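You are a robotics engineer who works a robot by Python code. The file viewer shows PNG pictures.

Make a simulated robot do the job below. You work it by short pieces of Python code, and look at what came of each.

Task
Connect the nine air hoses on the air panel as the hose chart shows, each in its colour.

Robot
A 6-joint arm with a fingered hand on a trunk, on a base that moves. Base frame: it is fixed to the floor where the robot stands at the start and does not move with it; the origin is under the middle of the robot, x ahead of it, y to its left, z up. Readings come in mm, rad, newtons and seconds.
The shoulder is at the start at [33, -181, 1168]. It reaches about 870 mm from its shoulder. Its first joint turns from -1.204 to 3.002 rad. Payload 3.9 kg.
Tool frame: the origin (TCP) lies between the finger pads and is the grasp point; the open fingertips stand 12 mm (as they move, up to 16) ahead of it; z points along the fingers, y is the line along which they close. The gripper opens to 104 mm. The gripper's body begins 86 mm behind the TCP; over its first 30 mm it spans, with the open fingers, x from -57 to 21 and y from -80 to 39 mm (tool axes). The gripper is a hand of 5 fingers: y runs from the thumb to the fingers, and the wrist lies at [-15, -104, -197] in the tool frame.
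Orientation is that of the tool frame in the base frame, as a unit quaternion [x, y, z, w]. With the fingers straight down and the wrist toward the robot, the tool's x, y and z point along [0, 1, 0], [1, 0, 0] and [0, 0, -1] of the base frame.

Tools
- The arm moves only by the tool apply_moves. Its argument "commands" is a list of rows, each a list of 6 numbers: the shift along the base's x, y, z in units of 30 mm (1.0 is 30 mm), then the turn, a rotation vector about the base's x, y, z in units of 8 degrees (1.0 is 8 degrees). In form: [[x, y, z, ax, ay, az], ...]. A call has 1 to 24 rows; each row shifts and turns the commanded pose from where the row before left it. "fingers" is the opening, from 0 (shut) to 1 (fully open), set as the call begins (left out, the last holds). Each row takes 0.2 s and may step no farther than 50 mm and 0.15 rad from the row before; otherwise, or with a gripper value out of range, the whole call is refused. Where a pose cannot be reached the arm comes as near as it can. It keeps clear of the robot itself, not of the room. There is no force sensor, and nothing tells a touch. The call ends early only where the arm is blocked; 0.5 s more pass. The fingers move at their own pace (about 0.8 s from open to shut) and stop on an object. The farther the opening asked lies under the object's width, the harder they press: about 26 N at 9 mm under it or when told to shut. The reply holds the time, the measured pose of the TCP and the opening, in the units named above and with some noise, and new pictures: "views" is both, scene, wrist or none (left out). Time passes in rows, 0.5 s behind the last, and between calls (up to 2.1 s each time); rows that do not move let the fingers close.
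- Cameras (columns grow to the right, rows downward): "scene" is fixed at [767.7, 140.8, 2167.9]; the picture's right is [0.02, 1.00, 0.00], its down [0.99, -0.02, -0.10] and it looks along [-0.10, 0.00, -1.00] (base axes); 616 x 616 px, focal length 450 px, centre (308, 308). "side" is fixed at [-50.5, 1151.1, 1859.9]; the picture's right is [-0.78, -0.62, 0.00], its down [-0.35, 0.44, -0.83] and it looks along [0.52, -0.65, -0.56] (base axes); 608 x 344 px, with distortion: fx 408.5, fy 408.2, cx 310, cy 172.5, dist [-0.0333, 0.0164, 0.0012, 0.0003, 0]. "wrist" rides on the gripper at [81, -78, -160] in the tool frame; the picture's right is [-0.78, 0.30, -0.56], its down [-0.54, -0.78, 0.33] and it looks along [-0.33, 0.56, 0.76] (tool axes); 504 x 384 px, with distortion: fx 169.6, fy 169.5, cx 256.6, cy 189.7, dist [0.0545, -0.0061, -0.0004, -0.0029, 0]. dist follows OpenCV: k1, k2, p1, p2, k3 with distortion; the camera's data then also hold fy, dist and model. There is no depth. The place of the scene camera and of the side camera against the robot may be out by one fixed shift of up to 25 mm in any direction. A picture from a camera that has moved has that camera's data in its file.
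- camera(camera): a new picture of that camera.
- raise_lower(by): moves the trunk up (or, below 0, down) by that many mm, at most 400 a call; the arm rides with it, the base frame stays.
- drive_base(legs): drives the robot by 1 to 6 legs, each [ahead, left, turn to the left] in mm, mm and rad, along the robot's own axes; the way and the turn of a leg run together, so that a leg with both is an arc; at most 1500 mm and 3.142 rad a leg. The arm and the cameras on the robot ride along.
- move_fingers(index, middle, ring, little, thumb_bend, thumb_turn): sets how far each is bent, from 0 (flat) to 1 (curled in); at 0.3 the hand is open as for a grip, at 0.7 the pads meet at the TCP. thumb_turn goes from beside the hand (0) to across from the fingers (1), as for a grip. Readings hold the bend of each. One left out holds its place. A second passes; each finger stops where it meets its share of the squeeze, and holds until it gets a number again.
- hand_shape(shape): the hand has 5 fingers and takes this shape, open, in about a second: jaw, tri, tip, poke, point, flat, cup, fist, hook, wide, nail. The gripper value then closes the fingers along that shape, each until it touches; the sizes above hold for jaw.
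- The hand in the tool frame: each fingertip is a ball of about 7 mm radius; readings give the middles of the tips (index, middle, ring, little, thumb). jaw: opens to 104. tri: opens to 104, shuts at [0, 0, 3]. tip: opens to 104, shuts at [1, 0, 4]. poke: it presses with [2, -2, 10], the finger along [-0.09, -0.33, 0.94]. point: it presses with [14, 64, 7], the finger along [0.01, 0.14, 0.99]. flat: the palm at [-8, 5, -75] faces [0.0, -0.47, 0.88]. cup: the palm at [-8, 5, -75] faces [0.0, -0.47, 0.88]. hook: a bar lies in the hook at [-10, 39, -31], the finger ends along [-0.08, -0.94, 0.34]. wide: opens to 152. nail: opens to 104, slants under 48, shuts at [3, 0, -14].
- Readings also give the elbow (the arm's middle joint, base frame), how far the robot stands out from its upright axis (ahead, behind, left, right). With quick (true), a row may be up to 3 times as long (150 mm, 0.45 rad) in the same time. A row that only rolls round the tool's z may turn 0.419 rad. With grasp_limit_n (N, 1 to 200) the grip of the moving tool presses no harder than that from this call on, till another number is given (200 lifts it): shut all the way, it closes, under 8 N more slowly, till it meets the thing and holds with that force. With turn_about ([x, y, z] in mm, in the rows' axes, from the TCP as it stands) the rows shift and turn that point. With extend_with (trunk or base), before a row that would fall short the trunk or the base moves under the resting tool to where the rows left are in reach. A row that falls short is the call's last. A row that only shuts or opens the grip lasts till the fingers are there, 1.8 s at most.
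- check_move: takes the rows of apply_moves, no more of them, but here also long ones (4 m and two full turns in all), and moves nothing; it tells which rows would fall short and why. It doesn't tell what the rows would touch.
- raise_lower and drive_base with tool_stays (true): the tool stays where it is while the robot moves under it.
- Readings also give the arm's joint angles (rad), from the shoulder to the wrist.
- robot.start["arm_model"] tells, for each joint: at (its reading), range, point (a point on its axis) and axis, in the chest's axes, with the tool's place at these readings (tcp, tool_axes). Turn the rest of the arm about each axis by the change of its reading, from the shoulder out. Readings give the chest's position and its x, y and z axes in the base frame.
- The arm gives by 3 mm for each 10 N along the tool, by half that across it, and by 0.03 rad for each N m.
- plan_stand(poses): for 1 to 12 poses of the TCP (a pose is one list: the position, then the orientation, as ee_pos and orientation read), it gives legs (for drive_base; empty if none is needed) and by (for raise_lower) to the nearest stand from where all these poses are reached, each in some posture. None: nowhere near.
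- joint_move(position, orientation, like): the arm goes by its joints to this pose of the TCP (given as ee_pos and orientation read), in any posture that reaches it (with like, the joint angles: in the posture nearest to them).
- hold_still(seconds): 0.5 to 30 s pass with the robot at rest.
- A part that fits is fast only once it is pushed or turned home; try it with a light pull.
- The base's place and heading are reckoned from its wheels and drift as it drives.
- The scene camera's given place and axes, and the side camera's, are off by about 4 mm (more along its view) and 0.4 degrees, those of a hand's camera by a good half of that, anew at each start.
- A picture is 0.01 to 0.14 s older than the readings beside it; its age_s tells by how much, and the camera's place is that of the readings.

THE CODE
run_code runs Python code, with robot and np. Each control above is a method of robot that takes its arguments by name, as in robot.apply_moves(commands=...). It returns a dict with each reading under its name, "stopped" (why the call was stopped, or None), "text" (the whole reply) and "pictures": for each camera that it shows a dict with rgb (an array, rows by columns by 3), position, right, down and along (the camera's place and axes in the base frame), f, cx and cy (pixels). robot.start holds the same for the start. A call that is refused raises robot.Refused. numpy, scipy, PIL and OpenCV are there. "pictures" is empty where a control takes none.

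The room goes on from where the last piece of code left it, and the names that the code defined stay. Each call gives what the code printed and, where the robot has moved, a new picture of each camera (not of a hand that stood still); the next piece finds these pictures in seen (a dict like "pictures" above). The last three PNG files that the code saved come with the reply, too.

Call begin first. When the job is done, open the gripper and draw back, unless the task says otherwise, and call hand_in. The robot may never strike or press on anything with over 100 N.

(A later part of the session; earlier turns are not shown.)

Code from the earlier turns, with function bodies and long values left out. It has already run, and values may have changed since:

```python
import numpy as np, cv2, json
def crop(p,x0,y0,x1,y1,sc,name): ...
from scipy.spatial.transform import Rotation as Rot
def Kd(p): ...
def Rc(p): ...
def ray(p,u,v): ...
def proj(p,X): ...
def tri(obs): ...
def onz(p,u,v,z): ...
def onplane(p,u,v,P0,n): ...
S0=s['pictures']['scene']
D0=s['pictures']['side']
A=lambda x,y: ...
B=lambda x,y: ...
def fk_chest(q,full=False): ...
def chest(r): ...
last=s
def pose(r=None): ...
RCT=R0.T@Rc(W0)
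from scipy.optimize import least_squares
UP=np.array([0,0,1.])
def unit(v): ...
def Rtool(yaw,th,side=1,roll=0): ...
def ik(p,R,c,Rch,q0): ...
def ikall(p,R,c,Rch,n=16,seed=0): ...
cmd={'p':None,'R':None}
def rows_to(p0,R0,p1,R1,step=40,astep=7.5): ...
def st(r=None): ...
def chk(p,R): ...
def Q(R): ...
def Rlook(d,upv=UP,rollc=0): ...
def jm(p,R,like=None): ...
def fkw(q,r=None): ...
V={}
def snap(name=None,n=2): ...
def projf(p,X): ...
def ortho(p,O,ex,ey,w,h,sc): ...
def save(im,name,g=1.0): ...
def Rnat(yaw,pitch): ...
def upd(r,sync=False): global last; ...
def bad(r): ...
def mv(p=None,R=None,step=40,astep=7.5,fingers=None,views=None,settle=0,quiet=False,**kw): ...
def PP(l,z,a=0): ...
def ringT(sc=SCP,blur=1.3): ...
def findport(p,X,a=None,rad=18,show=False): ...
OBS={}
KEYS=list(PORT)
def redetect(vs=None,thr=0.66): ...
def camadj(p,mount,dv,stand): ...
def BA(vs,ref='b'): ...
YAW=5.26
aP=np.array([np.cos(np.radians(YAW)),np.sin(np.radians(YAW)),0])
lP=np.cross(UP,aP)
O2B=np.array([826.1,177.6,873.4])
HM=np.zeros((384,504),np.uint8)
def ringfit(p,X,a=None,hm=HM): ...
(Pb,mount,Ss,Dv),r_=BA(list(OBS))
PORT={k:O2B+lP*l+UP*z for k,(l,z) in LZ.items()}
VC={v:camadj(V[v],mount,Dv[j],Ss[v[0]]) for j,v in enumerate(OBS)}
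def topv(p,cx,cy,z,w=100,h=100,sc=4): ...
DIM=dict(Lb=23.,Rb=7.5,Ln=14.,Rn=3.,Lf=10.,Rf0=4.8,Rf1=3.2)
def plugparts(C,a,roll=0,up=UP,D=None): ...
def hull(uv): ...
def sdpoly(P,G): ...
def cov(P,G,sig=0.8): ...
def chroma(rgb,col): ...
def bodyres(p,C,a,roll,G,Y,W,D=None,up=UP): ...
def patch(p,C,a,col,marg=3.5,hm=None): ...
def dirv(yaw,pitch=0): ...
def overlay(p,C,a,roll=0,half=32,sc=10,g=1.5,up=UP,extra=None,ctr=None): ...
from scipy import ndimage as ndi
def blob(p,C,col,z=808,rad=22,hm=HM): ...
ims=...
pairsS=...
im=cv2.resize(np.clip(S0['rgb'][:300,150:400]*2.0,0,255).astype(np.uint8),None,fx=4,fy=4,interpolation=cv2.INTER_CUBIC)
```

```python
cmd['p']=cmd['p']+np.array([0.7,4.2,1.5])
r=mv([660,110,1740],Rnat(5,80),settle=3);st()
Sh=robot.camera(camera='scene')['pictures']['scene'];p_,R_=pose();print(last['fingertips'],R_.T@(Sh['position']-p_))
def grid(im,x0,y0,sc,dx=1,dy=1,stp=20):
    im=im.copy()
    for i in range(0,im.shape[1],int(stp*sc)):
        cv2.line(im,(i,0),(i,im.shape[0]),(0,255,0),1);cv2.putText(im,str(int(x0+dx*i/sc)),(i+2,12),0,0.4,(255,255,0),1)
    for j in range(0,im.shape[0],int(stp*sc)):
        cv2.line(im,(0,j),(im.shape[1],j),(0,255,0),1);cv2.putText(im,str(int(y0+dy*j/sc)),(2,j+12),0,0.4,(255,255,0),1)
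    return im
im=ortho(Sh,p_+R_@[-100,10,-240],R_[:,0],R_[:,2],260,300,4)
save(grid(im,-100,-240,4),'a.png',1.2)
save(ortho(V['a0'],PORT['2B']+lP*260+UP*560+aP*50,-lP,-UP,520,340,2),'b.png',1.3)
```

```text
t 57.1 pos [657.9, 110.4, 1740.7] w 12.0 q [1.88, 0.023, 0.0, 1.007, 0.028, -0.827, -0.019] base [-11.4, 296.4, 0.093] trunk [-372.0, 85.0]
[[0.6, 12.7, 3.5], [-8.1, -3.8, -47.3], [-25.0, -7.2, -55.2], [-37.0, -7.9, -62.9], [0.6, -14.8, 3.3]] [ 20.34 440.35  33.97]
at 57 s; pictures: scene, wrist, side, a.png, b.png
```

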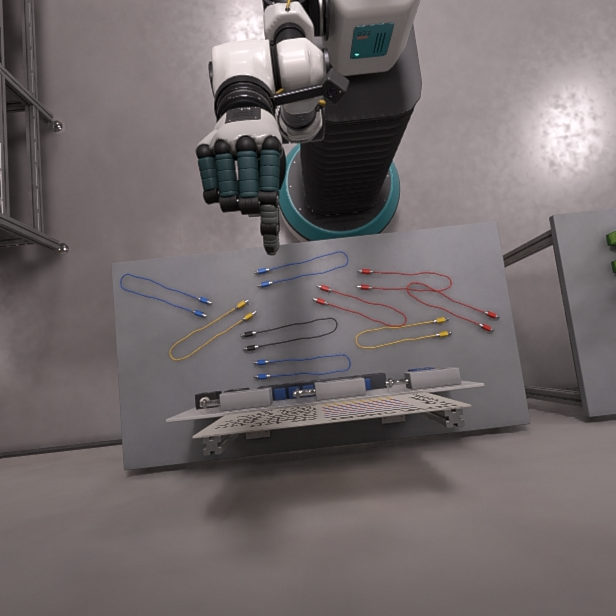

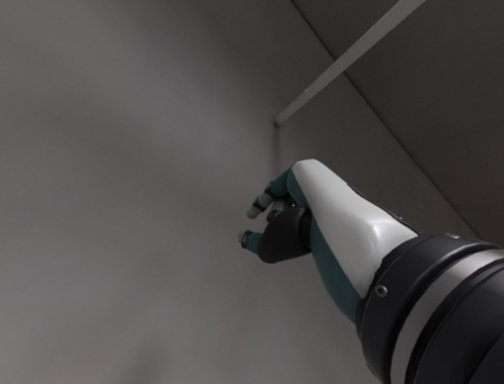

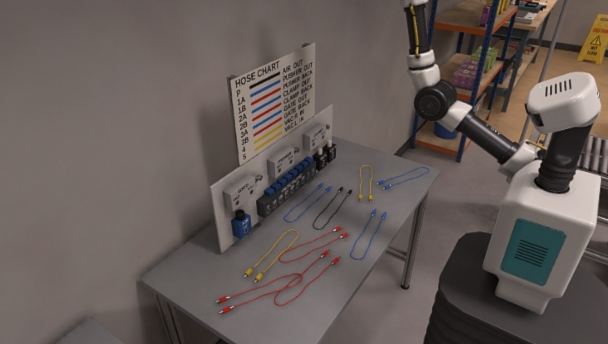

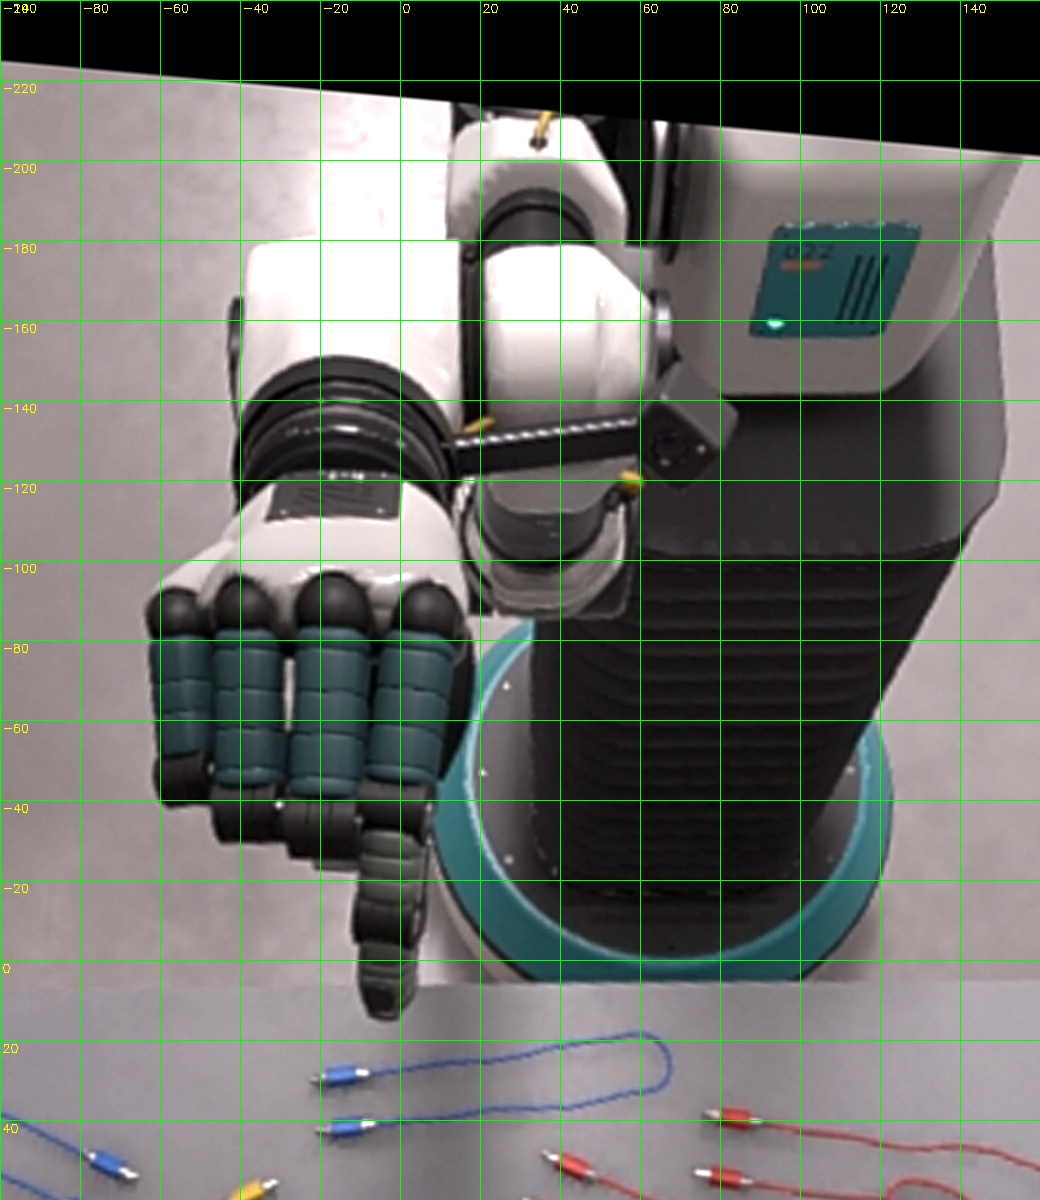

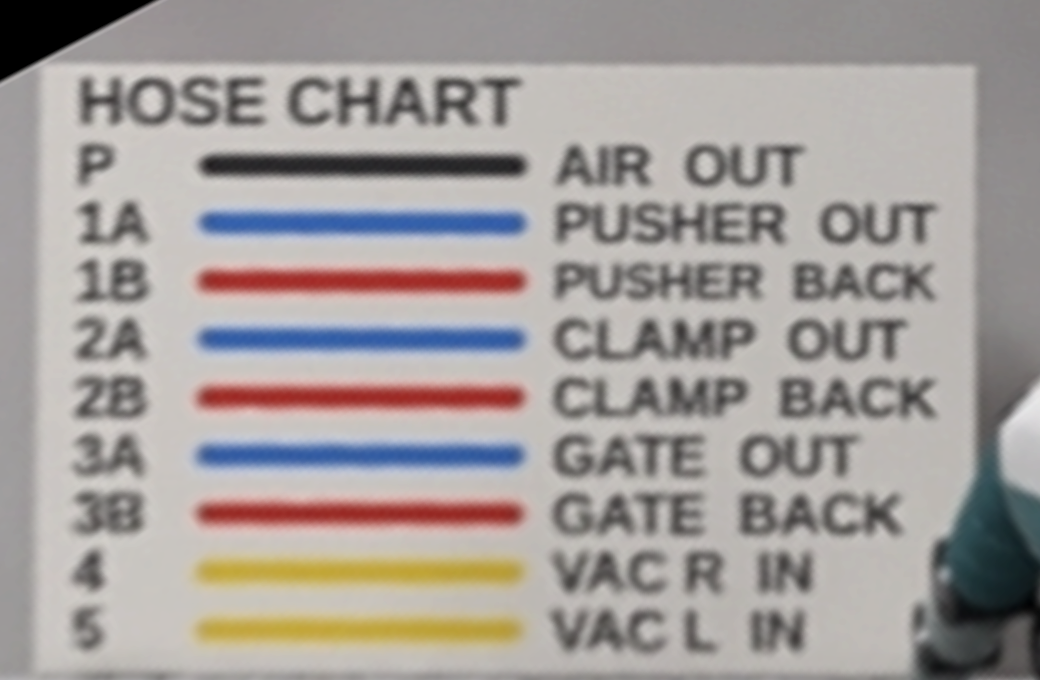

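```python
mv([560,60,1400],Rnat(5,70));mv([560,80,1100],Rnat(5,35));st()
def base_al(r=None):
    b=(r or last)['robot x, y, heading'];d=np.array([b[0],b[1],0])-O2B*[1,1,0];return d@aP,d@lP,np.degrees(b[2])-YAW
def drive(a,l,hd=0,tool_stays=False):
    b=last['robot x, y, heading'];T=O2B+aP*a+lP*l;d=T[:2]-b[:2];h=b[2];dh=np.radians(YAW+hd)-h
    hm=h+dh/2;k=1.0 if abs(dh)<1e-4 else (dh/2)/np.sin(dh/2)
    leg=[k*float(d@[np.cos(hm),np.sin(hm)]),k*float(d@[-np.sin(hm),np.cos(hm)]),float(dh)]
    kw=dict(legs=[leg]);
    if tool_stays: kw['tool_stays']=True
    r=robot.drive_base(**kw);upd(r,True);print('base a,l,hd',np.round(base_al(),1));return r
print(base_al())
drive(-690,330);st()
def chkpath(ps,short=True):
    p0,R0=pose();rows=[]
    for p,R in ps:
        rows.append([float(v) for v in np.r_[(np.array(p)-p0)/30,np.degrees(Rot.from_matrix(R@R0.T).as_rotvec())/8]]);p0,R0=np.array(p,float),R
    t=robot.check_move(commands=rows)['text'];return t.split('\n')[0] if short else t
for side,th in ((-1,45),(1,40)):
    Ri=Rtool(YAW,th,side)
    for k in ('P','AIR','1B','2B','GB','PO'):
        print(side,k,chkpath([(PORT[k]-aP*150+UP*30,Ri),(PORT[k]-aP*80,Ri),(PORT[k]-aP*12,Ri)])[:150])
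print(chkpath([([690,-34,900],Rtool(-80,45,-1)),([690,-34,809],Rtool(-80,45,-1))]))
```

```text
pose off by [-3.3 -0.1 -1.6] 0.4 deg
t 61.4 pos [556.7, 79.9, 1098.4] w 12.0 q [0.328, 0.192, 0.0, 2.208, 0.11, -1.246, 0.122] base [-11.4, 296.4, 0.093] trunk [-372.0, 85.0]
(np.float64(-823.0821995684), np.float64(195.07788894091635), np.float64(0.0685074947166564))
base a,l,hd [-690.1  328.5   -0.1]
t 63.6 pos [679.6, 224.8, 1100.1] w 12.0 q [0.335, 0.195, 0.0, 2.204, 0.112, -1.257, 0.122] base [108.8, 441.5, 0.09] trunk [-372.0, 85.0]
-1 P every row is in reach
-1 AIR would fall short: row 1, 2, 3 (row 1: the arm would meet the robot's body; short by 66.0 mm and 0.367 rad; another posture of the arm reaches the last
-1 1B every row is in reach
-1 2B every row is in reach
-1 GB every row is in reach
-1 PO every row is in reach
1 P would fall short: row 1, 2, 3 (row 1: the arm would meet the robot's body; short by 154.0 mm and 1.1 rad; another posture of the arm reaches the last 
1 AIR would fall short: row 1, 2, 3 (row 1: the arm would meet the robot's body; short by 243.0 mm and 1.292 rad; no clear posture reaches the last pose fro
1 1B would fall short: row 1, 2, 3 (row 1: the arm would meet the robot's body; short by 97.0 mm and 0.768 rad; another posture of the arm reaches the last
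1 2B every row is in reach
1 GB would fall short: row 1, 2, 3 (row 1: the arm would meet the robot's body; short by 146.0 mm and 1.239 rad; no clear posture reaches the last pose fro
1 PO would fall short: row 1, 2, 3 (row 1: the arm would meet the robot's body; short by 32.0 mm and 0.855 rad; another posture of the arm reaches the last
every row is in reach
at 64 s; pictures: scene, wrist, side
```

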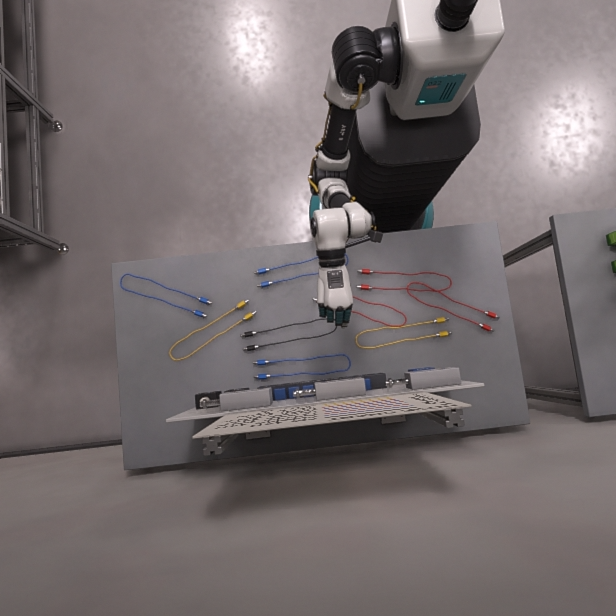

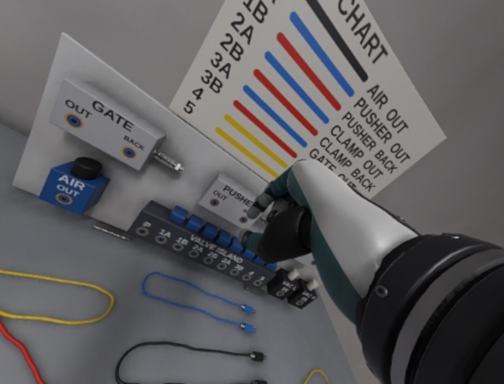

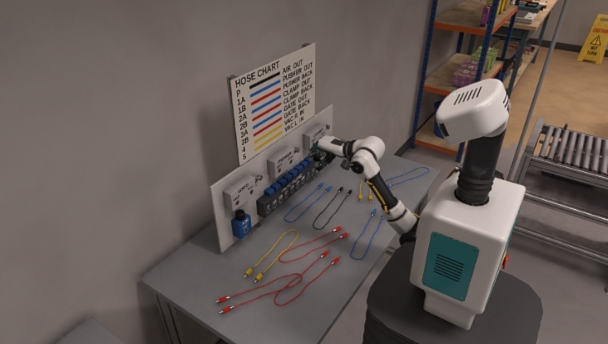

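```python
Ri=Rtool(YAW,45,-1)
mv(PORT['2B']-aP*150+UP*60,Ri,settle=2);snap('c0');st()
mv(PORT['1A']-aP*60,Ri,settle=2);snap('c1');st()
mv(PORT['3B']-aP*60,Ri,settle=2);snap('c2');st()
mv(PORT['PO']-aP*60,Ri,settle=2);snap('c3');st()
mv(PORT['5']-aP*130+UP*60,Ri);
Rj=Rtool(YAW,40,1);print(chkpath([(PORT['5']-aP*130+UP*60,Rj),(PORT['5']-aP*60,Rj)]))
def both(p):
    return cv2.resize(p['rgb'],None,fx=1.6,fy=1.6,interpolation=cv2.INTER_CUBIC)
save(np.vstack([np.hstack([both(V['c0']),both(V['c1'])]),np.hstack([both(V['c2']),both(V['c3'])])]),'a.png',1.3)
```

```text
t 66.7 pos [678.0, 165.0, 932.3] w 12.0 q [0.251, 0.707, 0.0, 1.754, 1.356, -1.178, -1.738] base [108.7, 441.4, 0.09] trunk [-372.0, 85.0]
t 68.3 pos [756.4, 285.3, 875.6] w 12.0 q [0.51, 0.215, 0.0, 1.403, 0.922, -1.239, -1.894] base [108.7, 441.4, 0.09] trunk [-372.0, 85.0]
t 69.9 pos [772.4, 96.8, 872.5] w 12.0 q [0.759, 0.539, 0.0, 0.838, 1.302, -1.297, -2.306] base [108.7, 441.4, 0.09] trunk [-372.0, 85.0]
t 71.8 pos [758.5, 247.4, 1012.3] w 12.1 q [0.637, 0.356, 0.0, 1.616, 1.007, -1.468, -1.637] base [108.7, 441.4, 0.09] trunk [-372.0, 85.0]
would fall short: row 1, 2 (row 1: joint 6 at its end (1 is at the shoulder); short by 3.0 mm and 2.007 rad; another posture of the arm reaches the last pose; with extend_with the robot looks for a place from which the rows are in reach)
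at 74 s; pictures: scene, wrist, side, a.png
```

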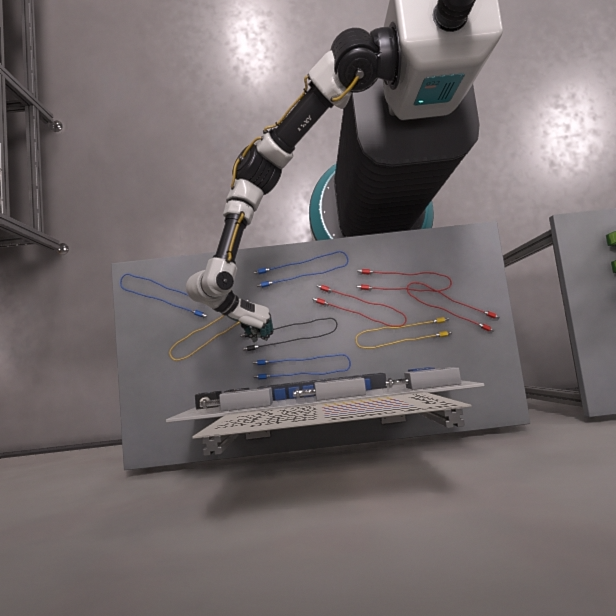

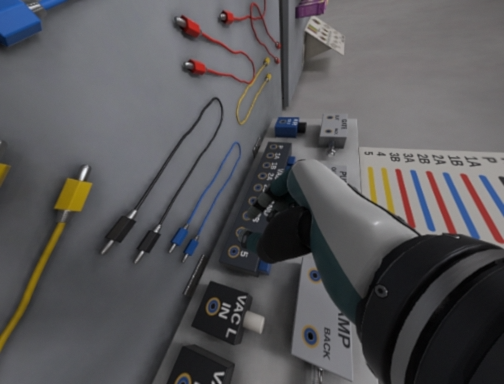

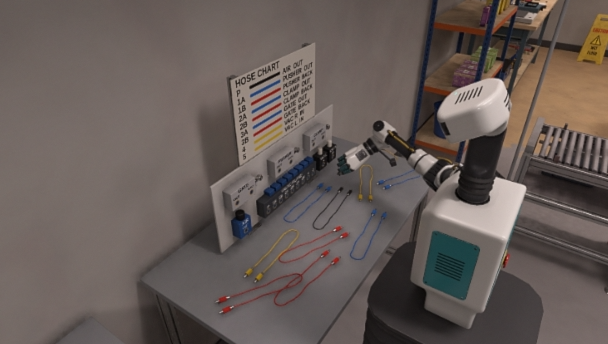

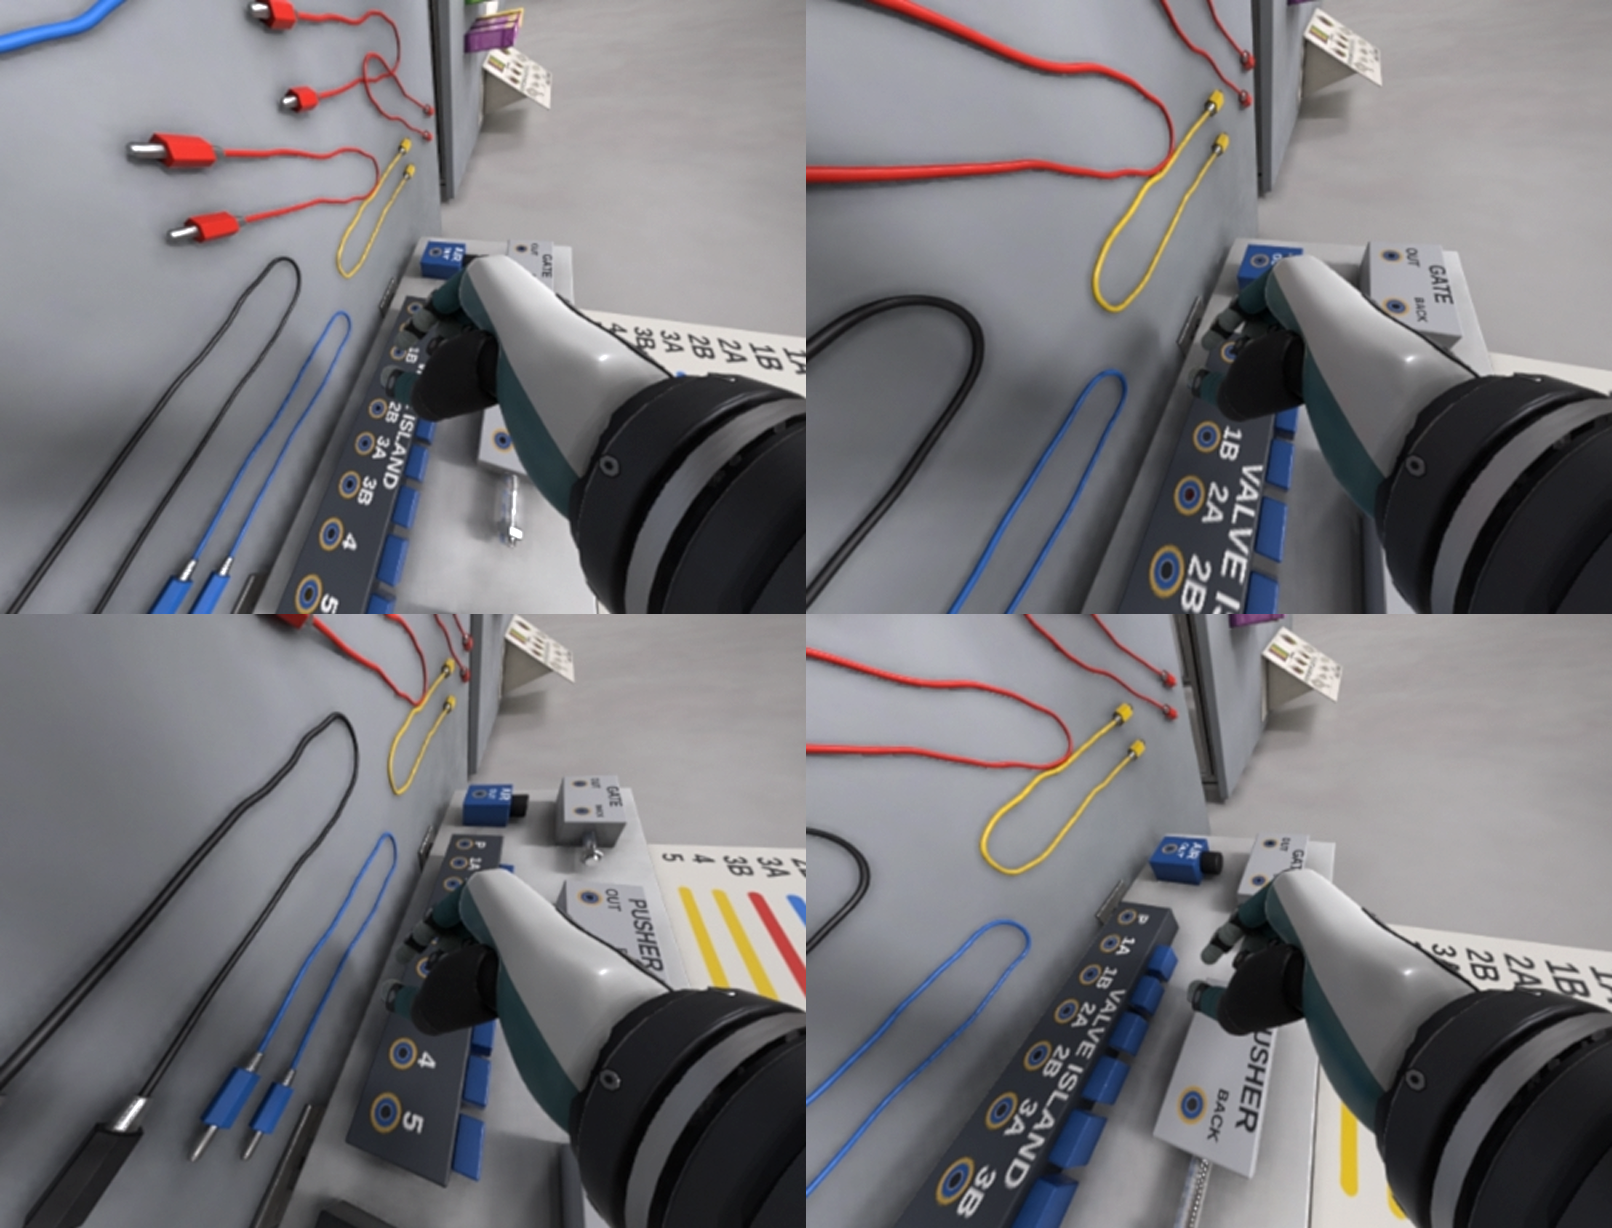

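```python
snap('c4')
P1=PORT['3A']-aP*150+UP*80
mv(P1,Rnat(15,35),settle=2);snap('c5');st()
print(chkpath([(P1,Rnat(-30,20)),(P1,Rj),(PORT['3A']-aP*70,Rj)]))
mv(P1,Rnat(-30,30),settle=2);snap('c6');st()
mv(P1,Rj,settle=2);snap('c7');st()
mv(PORT['3A']-aP*70,Rj,settle=2);snap('c8');st()
save(np.vstack([np.hstack([both(V['c5']),both(V['c6'])]),np.hstack([both(V['c7']),both(V['c8'])])]),'a.png',1.3)
```

```text
pose off by [ 0.7 -2.4 -1.9] 0.4 deg
t 77.4 pos [680.9, 123.6, 951.5] w 12.1 q [-0.016, 0.7, 0.0, 1.887, 0.674, -0.52, 0.042] base [108.7, 441.4, 0.09] trunk [-372.0, 85.0]
every row is in reach
t 79.4 pos [681.4, 126.1, 951.6] w 12.1 q [0.182, 0.134, 0.0, 1.794, -0.565, -0.998, 0.714] base [108.7, 441.4, 0.09] trunk [-372.0, 85.0]
  pose off by [ 1.6 -2.7  0.1] 0.2 deg
t 81.9 pos [681.8, 123.3, 953.5] w 12.1 q [0.284, 0.096, 0.0, 1.749, -0.569, -1.374, 1.733] base [108.7, 441.4, 0.09] trunk [-372.0, 85.0]
  pose off by [ 2.2 -2.7 -1.1] 0.3 deg
t 83.0 pos [762.1, 130.6, 872.3] w 12.1 q [0.452, 0.072, 0.0, 1.215, -0.67, -1.061, 1.953] base [108.7, 441.4, 0.09] trunk [-372.0, 85.0]
at 83 s; pictures: scene, wrist, side, a.png
```

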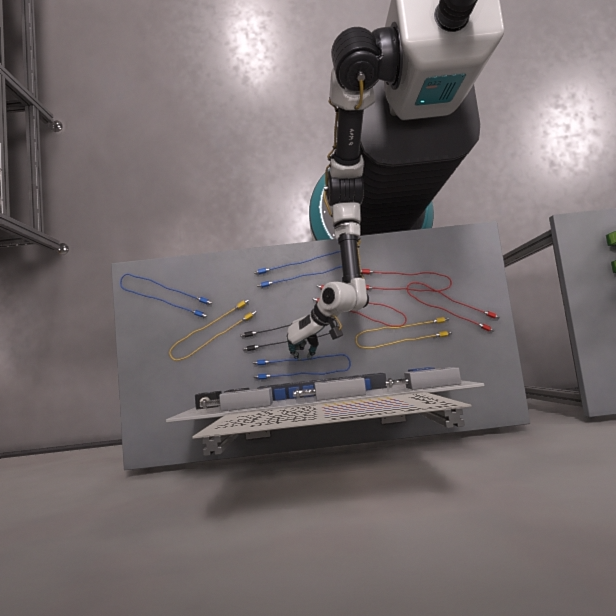

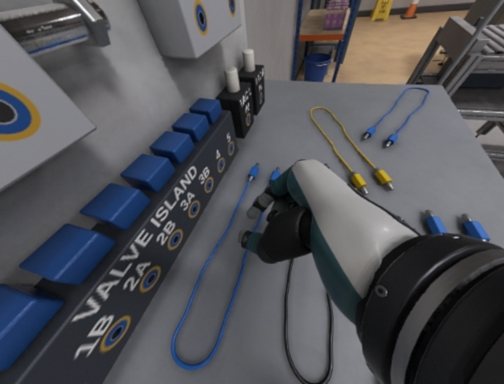

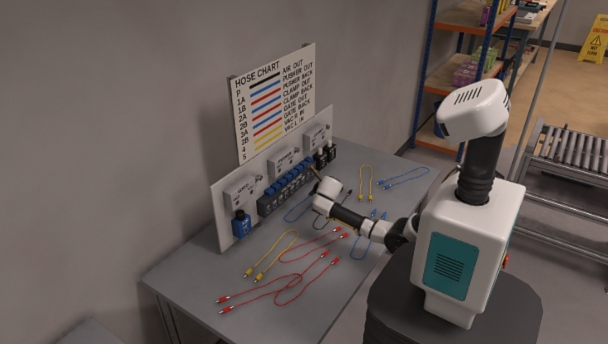

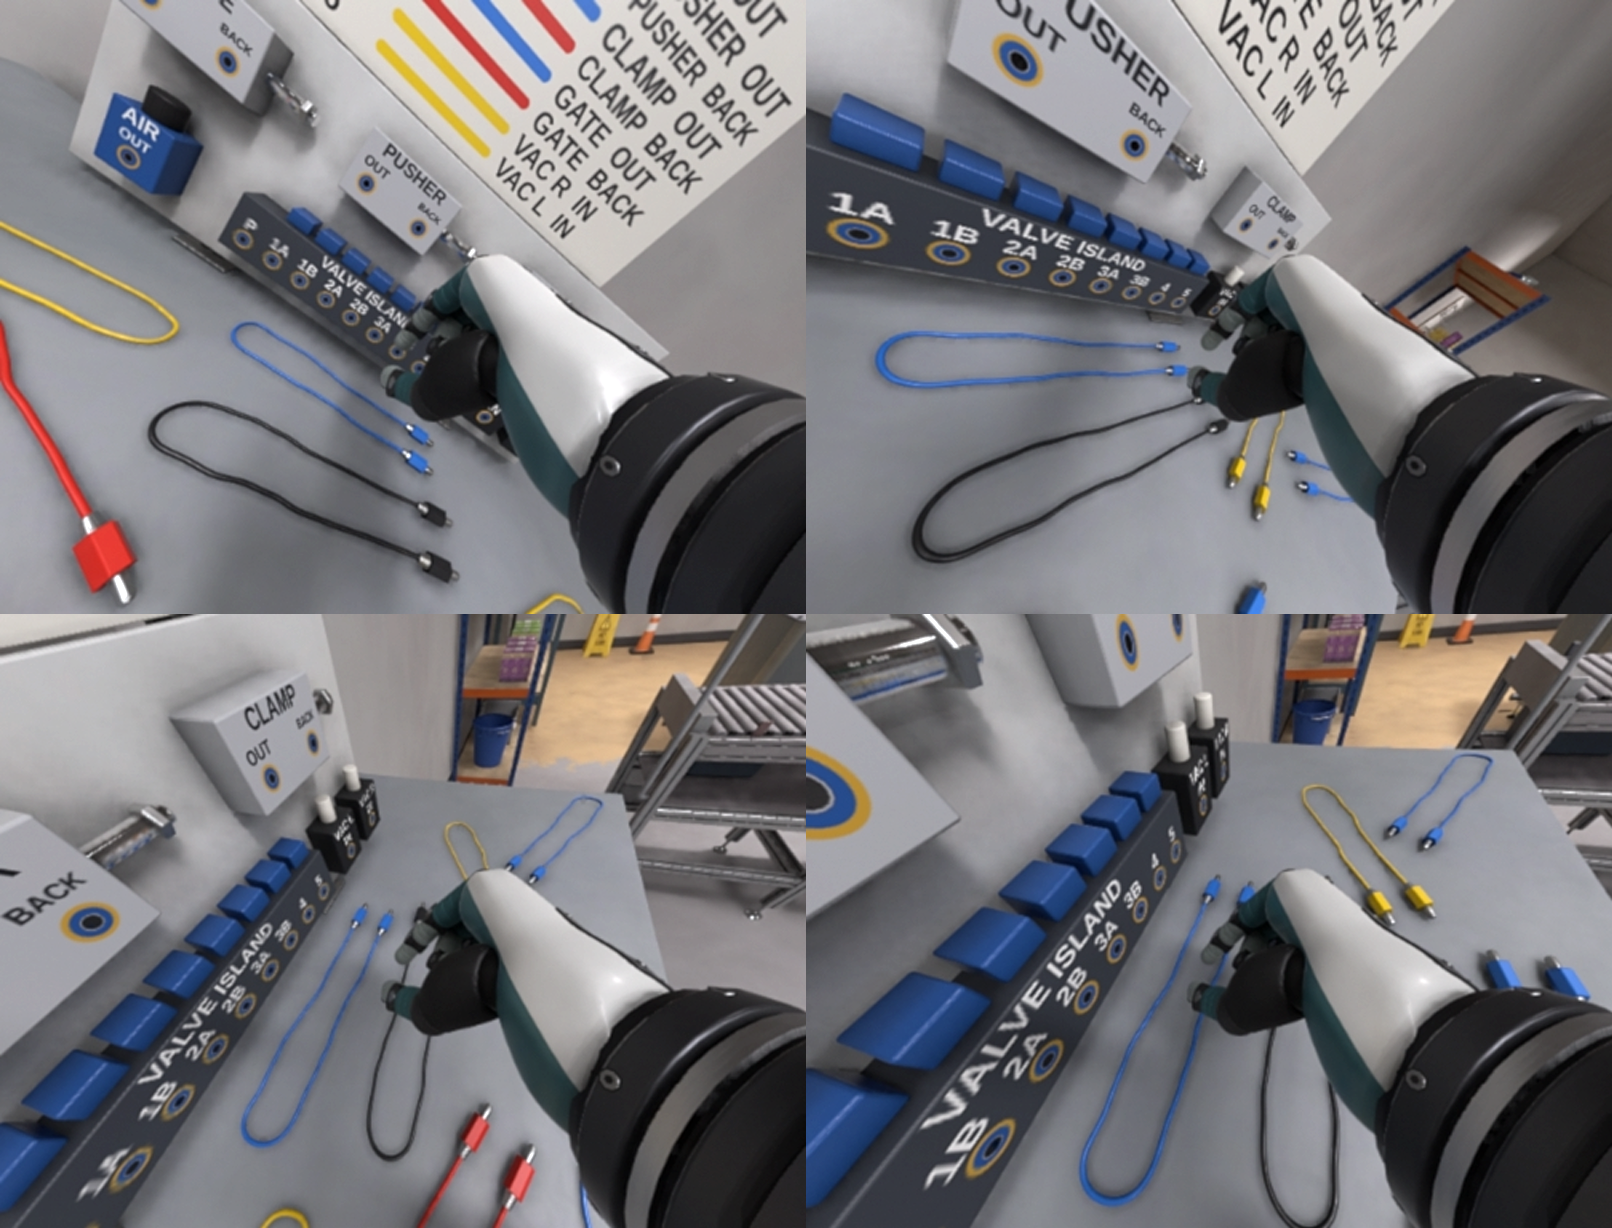

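```python
mv(PORT['3A']-aP*150+UP*60,Rj)
HMc=np.zeros((384,504),np.uint8)
cv2.fillPoly(HMc,[np.array([(243,212),(262,186),(290,162),(305,152),(325,157),(365,188),(425,226),(504,226),(504,384),(355,384),(348,330),(322,298),(305,262),(262,267),(236,248),(234,230)])],1)
HMa=(HM|HMc)
def locate(p,m=None,stand=None,hm=HMa,thr=0.85,keys=None,coarse=True,verbose=False,skip=()):
    """ring observations in view p"""
    q=camadj(p,mount if m is None else m,np.zeros(6),np.zeros(3) if stand is None else stand)
    ks=[k for k in (keys or KEYS) if k not in skip];o={}
    if coarse:
        d=[]
        for k in ks:
            f=findport(q,PORT[k],rad=15)
            if f and f[1]>0.7 and not hm[int(f[0][1]),int(f[0][0])]: d.append(f[2]-PORT[k])
        sh=np.median(d,0) if d else np.zeros(3)
        q=dict(q);q['position']=q['position']-sh
    for k in ks:
        f=ringfit(q,PORT[k],hm=hm)
        if f and f[1]>thr and np.linalg.norm(f[2]-PORT[k])<6: o[k]=f[0]
    return o
for v in V:
    if v[0]=='c': OBS[v]=locate(V[v],hm=HMc);print(v,list(OBS[v]))
def BA2(vs,fint=False):
    stands=sorted({v[0] for v in vs})
    def un(x):
        m=x[:6];gl=x[6:9];ki=x[9:12];i=12;S={}
        for t in stands: S[t]=x[i:i+3];i+=3
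        return m,gl,ki,S,x[i:].reshape(-1,6)
    def f(x):
        m,gl,ki,S,D=un(x);res=[]
        P={k:O2B+Rot.from_rotvec(aP*gl[1]+lP*gl[2]).apply(X-O2B)+UP*gl[0] for k,X in PORT.items()}
        for j,v in enumerate(vs):
            q=camadj(V[v],m,D[j],S[v[0]]);ks=list(OBS[v]);q['f']=q['f']+ki[0];q['fy']=q['fy']+ki[0];q['cx']=q['cx']+ki[1];q['cy']=q['cy']+ki[2]
            if ks: res.append(((projf(q,np.array([P[k] for k in ks]))-np.array([OBS[v][k] for k in ks]))/0.1).ravel())
            res.append(D[j]/np.array([.6,.6,.6,.0015,.0015,.0015]))
        res.append(m/np.array([2.5,2.5,2.5,.004,.004,.004]));res.append(ki/(1.0 if fint else 0.001));res.append(gl/[10,.01,.01])
        return np.concatenate(res)
    r=least_squares(f,np.zeros(12+3*len(stands)+6*len(vs)),loss='soft_l1',x_scale='jac')
    return un(r.x),r
for fi in (False,True):
    (m2,gl,ki,S2,D2),r_=BA2([v for v in OBS if len(OBS[v])>1],fi)
    print(np.array2string(m2,precision=4),np.array2string(gl,precision=4),ki,{k:np.array2string(v,precision=4) for k,v in S2.items()},r_.cost,len(r_.fun));print(np.array2string(D2.std(0),precision=4))
ims=[ortho(V[v],PORT[k]+lP*25+UP*25,-lP,-UP,50,50,10) for v,k in (('c7','PB'),('c6','PO'),('c8','1B'))]
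save(np.hstack([grid(i,0,0,10,stp=5) for i in ims]),'a.png',1.3)
crop(V['c8'],0,60,100,170,8,'b.png')
```

```text
c0 ['3A', '3B', '4', 'AIR']
c1 ['2A']
c2 ['P', '1A', '4', 'AIR', 'PO']
c3 ['P', '1A', '1B', '2A', '2B', '3A', '3B', 'AIR', 'PB']
c4 ['1A', '1B', '2A', 'CB', 'VL']
c5 ['P', '1A', '1B', '2A', '2B', '3A', 'AIR', 'GB', 'PO', 'PB']
c6 ['1B', '2A', '2B', '3A', '3B', '4', '5', 'PO', 'PB', 'CO', 'CB']
c7 ['1A', '1B', '2A', '2B', '3A', '3B', '4', '5', 'PB', 'CO', 'CB']
c8 ['1B', '2A', '2B', '3A', '3B', '4', '5', 'VL', 'VR']
[-0.2914  0.202   3.4674  0.0027  0.0087 -0.0026] [-0.2876  0.0008  0.0007] [ 0.  0. -0.] {'a': '[-0.0772 -0.9681  0.0043]', 'b': '[-1.6616 -0.2454  0.0033]', 'c': '[-3.3342 -0.4031  0.0017]'} 121.38444568827484 460
[0.4782 0.4735 0.541  0.0008 0.001  0.0009]
[-0.5529 -0.0611  3.5494  0.0028  0.0086 -0.0015] [-0.7407  0.0018  0.0004] [ 0.25  0.05 -0.38] {'a': '[-0.3313 -0.9828  0.0048]', 'b': '[-1.7686 -0.2703  0.0039]', 'c': '[-3.8826 -0.4514  0.0032]'} 111.68078221829006 460
[0.3638 0.4729 0.4857 0.0008 0.0006 0.0008]
at 84 s; pictures: scene, wrist, side, a.png, b.png
```

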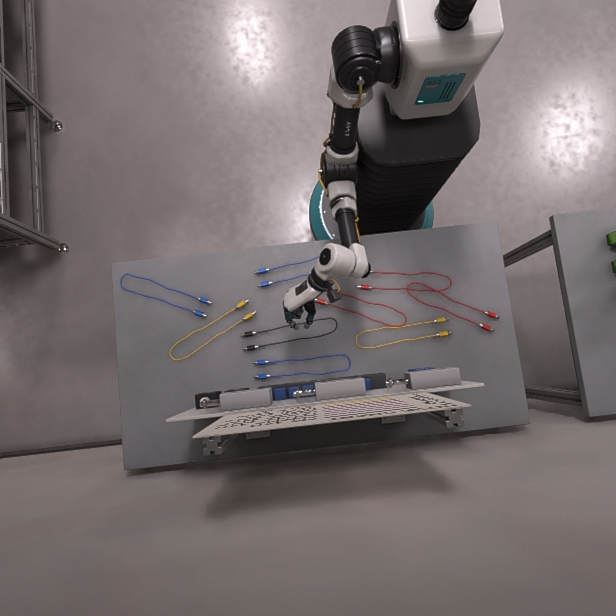

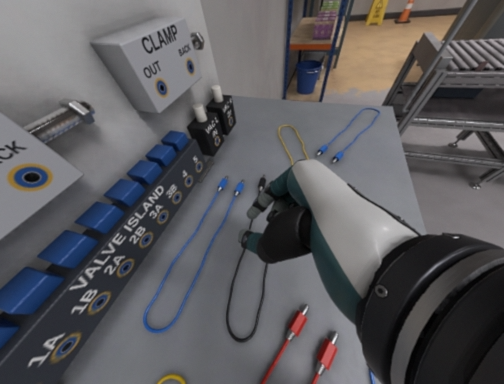

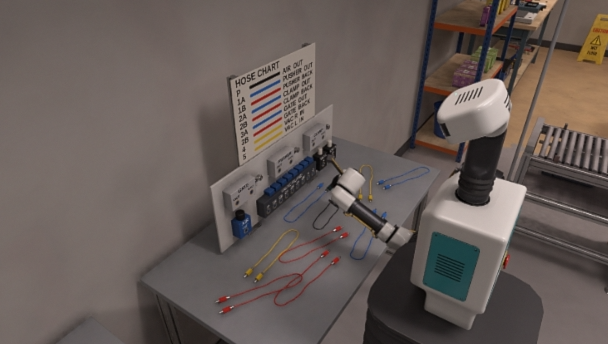

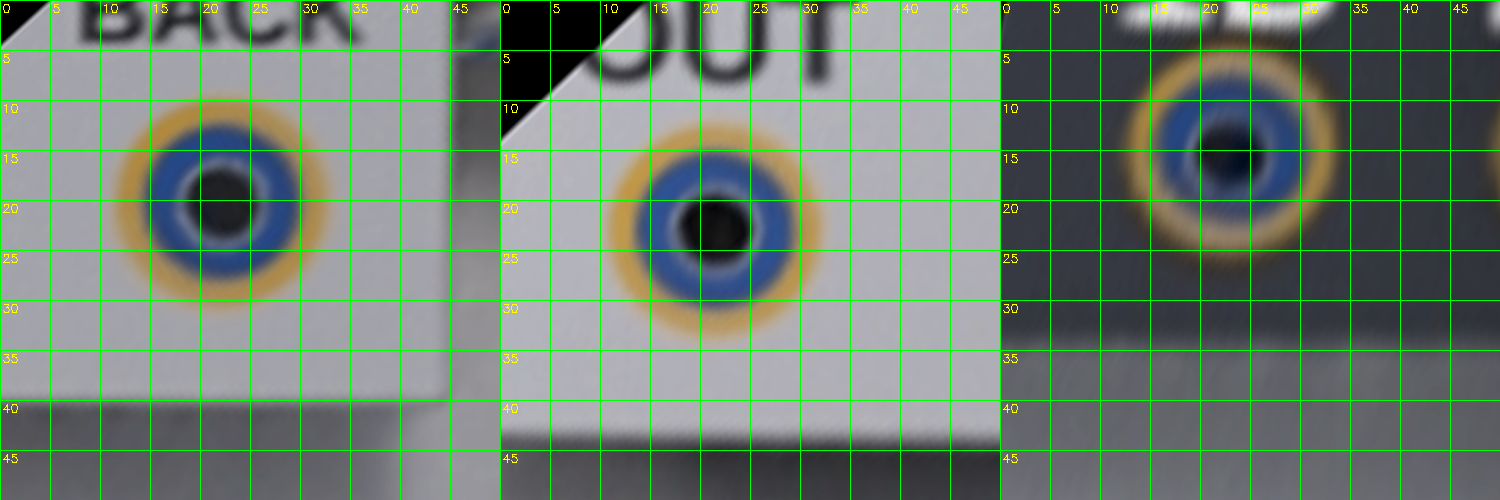

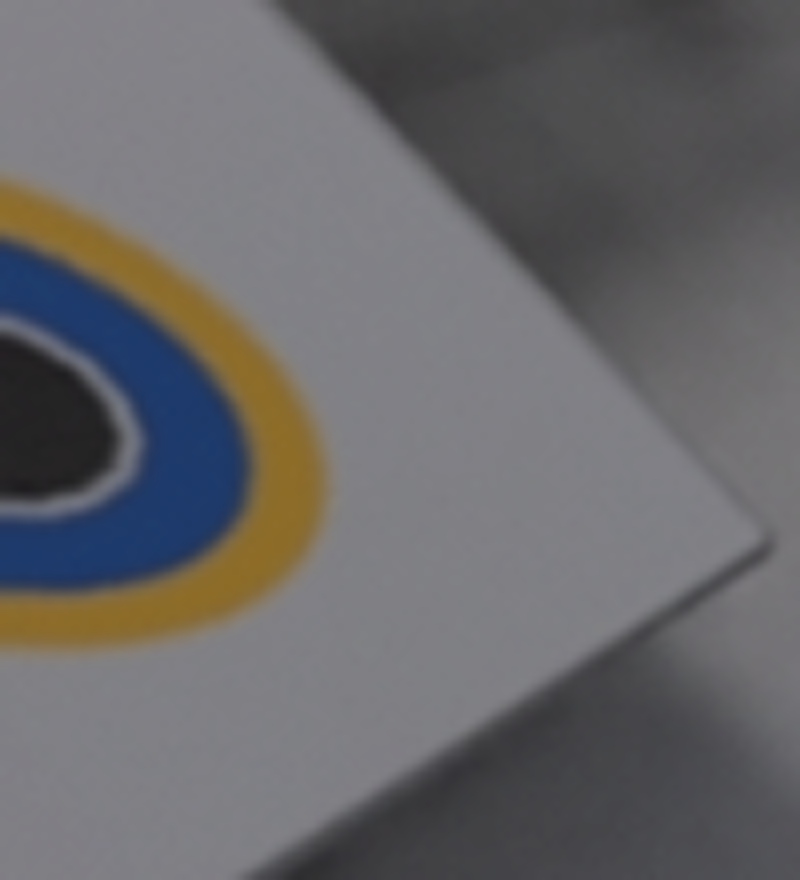

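```python
mount=m2.copy()
for v in V:
    o=locate(V[v],stand=S2[v[0]],hm=HMc if v[0]=='c' else HM,coarse=False,thr=0.88);OBS[v]=o
(mount,gl,ki,S2,D2),r_=BA2([v for v in OBS if len(OBS[v])>1],False)
print(np.array2string(mount,precision=4),np.array2string(gl,precision=4),{k:np.array2string(v,precision=4) for k,v in S2.items()},r_.cost,len(r_.fun));print(np.array2string(D2.std(0),precision=4))
gm=[]
for v in V:
    p_,R_=pose(V[v]['rd']);gm.append(np.r_[R_.T@(V[v]['position']-p_),Rot.from_matrix(R_.T@Rc(V[v])@RCT.T).as_rotvec()])
gm=np.mean(gm,0);print(np.array2string(gm,precision=4))
U_,_,Vt_=np.linalg.svd(RCT);RG=Rot.from_rotvec(gm[3:]).as_matrix()@U_@Vt_;PG=gm[:3]
PT=PG+RG@mount[:3];RT=RG@Rot.from_rotvec(mount[3:]).as_matrix();print('true cam in tool',PT)
def toolcam(p):
    q=dict(p);q['position']=PT.copy();q['right'],q['down'],q['along']=RT.T;return q
def toolpose(p):
    """tool pose (odometry frame) averaged from the reading and the camera's data"""
    p1,R1=pose(p['rd']);U,_,Vt=np.linalg.svd(Rc(p));R2=U@Vt@RG.T;p2=p['position']-R2@PG
    R=Rot.from_matrix([R1,R2]).mean().as_matrix()
    return (p1+p['position']-R@PG)/2,R
def wcam(p):
    t,R=toolpose(p);q=dict(p);q['position']=t+R@PT;q['right'],q['down'],q['along']=(R@RT).T;return q
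ZP=806.
Rp=Rtool(-80,45,-1);C1=np.array([692,-34,ZP])
print(chkpath([([690,60,930],Rnat(-10,30)),([690,-34,900],Rp),([690,-34,809],Rp)]))
mv([690,60,930],Rnat(-10,30),fingers=0.3);mv(C1+[0,0,45],Rp,settle=3);st();p=snap('p0')
def tips(p,sc=10,half=36,g=1.6):
    q=toolcam(p);ex=[]
    for t in (p['rd']['fingertips'][0],p['rd']['fingertips'][4]):
        t=np.array(t);d=unit(t-PT);e1=unit(np.cross(d,[0,0,1]));e2=np.cross(d,e1);an=np.linspace(0,2*np.pi,24)[:,None]
        ex.append(t+7*(np.cos(an)*e1+np.sin(an)*e2))
    return ex
save(np.hstack([overlay(toolcam(V[v]),np.zeros(3),None,extra=tips(V[v]),half=40,g=1.8) for v in ('c8','p0')]),'a.png')
```

```text
[-0.3858  0.0743  3.3366  0.0023  0.0096 -0.0023] [-0.1462  0.0009  0.0017] {'a': '[-0.2572 -0.9586  0.005 ]', 'b': '[-1.5204 -0.1957  0.0042]', 'c': '[-3.2375 -0.2432  0.0031]'} 116.52355715826675 456
[0.4761 0.5382 0.5218 0.0009 0.0008 0.0009]
[  81.1762  -77.6165 -160.1234    0.0015    0.0004    0.0006]
true cam in tool [  80.32  -75.93 -157.34]
every row is in reach
t 89.1 pos [693.0, -34.4, 849.7] w 29.0 q [0.298, 0.403, 0.0, 1.304, -0.255, -0.826, -0.22] base [108.7, 441.4, 0.09] trunk [-372.0, 85.0]
at 89 s; pictures: scene, wrist, side, a.png
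```

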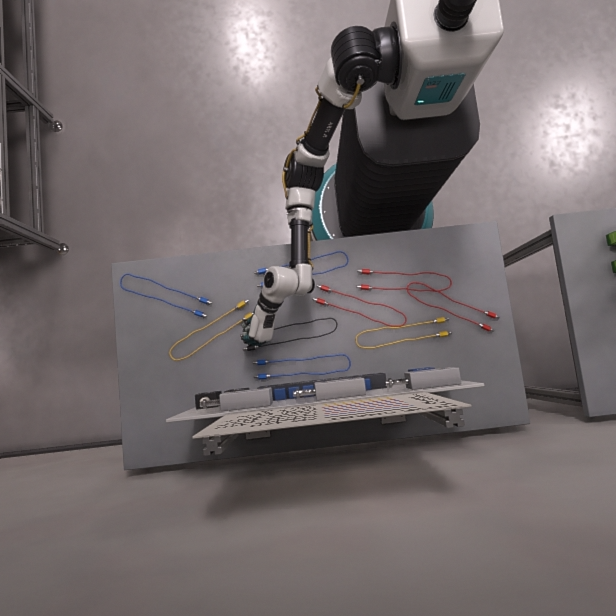

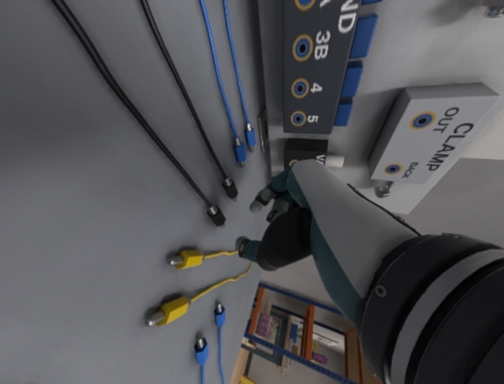

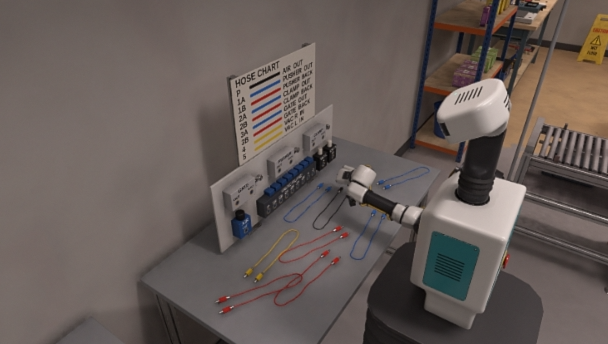

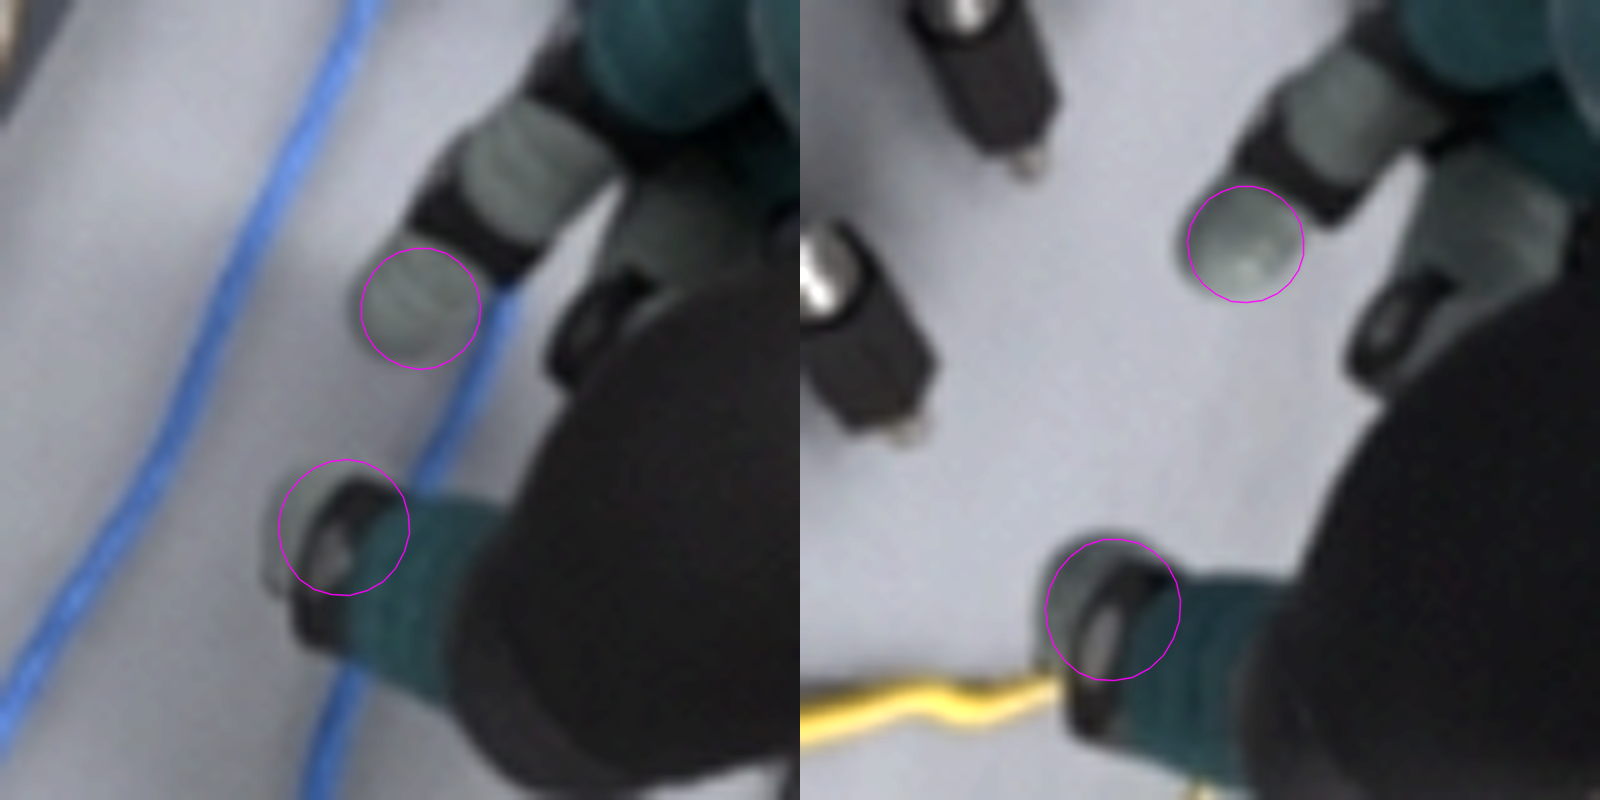

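```python
def handmask(p,grow=1):
    """mask of the hand in the wrist picture at the present opening"""
    m=np.zeros((384,504),np.uint8);q=toolcam(p);ft=p['rd']['fingertips']
    ui=projf(q,np.array([ft[0]]))[0];ut=projf(q,np.array([ft[4]]))[0]
    cv2.fillPoly(m,[np.array([(268,200),(268,184),(290,162),(305,152),(325,157),(365,188),(425,226),(504,226),(504,384),(355,384),(348,330),(322,298),(305,262),(268,275),(256,262),(258,238),(266,222)])],1)
    S=16;I=lambda x:tuple(int(round(v*S)) for v in x)
    cv2.circle(m,I(ui),int((6.5+grow)*S),1,-1,8,4);cv2.line(m,I(ui+[4,-6]),I((278,186)),1,int(16+2*grow),8,4)
    cv2.circle(m,I(ut),int((7.3+grow)*S),1,-1,8,4);cv2.line(m,I(ut+[3,6]),I(ut+[26,7]),1,int(18+2*grow),8,4)
    return m
def fit_table(views,C,yaw,col,z=None,freez=False,hms=None,sxy=4,syaw=12):
    z=ZP if z is None else z
    x0=np.r_[C[0],C[1],z,yaw,0];sg=np.array([sxy,sxy,3 if freez else 0.01,syaw,6]);x=x0.copy()
    hms=hms or [handmask(v) for v in views]
    for it in range(3):
        pt=[patch(v,x[:3],dirv(x[3]),col,4 if it==0 else 3,h) for v,h in zip(views,hms)]
        def f(d):
            x=x0+d*sg
            return np.concatenate([bodyres(v,x[:3],dirv(x[3]),np.radians(x[4]),*q)/5 for v,q in zip(views,pt)]+[d])
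        r=least_squares(f,(x-x0)/sg,bounds=(-3,3),loss='soft_l1',max_nfev=20);x=x0+r.x*sg
    return x[:3],x[3],x[4],float(np.std(r.fun))
DIM['Lb']=23.6
w=wcam(V['p0'])
Cb,yb,rb,e=fit_table([w],[692,-34],-80,'k');print(Cb,yb,rb,e)
Cb2,yb2,rb2,e=fit_table([w],[733,-27],-80,'k');print(Cb2,yb2,rb2,e)
save(np.hstack([overlay(w,Cb,dirv(yb),np.radians(rb),half=30),overlay(w,Cb2,dirv(yb2),np.radians(rb2),half=30)]),'a.png')
```

```text
[690.72 -33.77 806.  ] -81.54808371794739 -2.7477933997532826 2.800825235020584
[731.77 -26.73 806.  ] -81.97532951909946 -3.0282959009431076 2.0859451500387083
at 89 s; pictures: a.png
```

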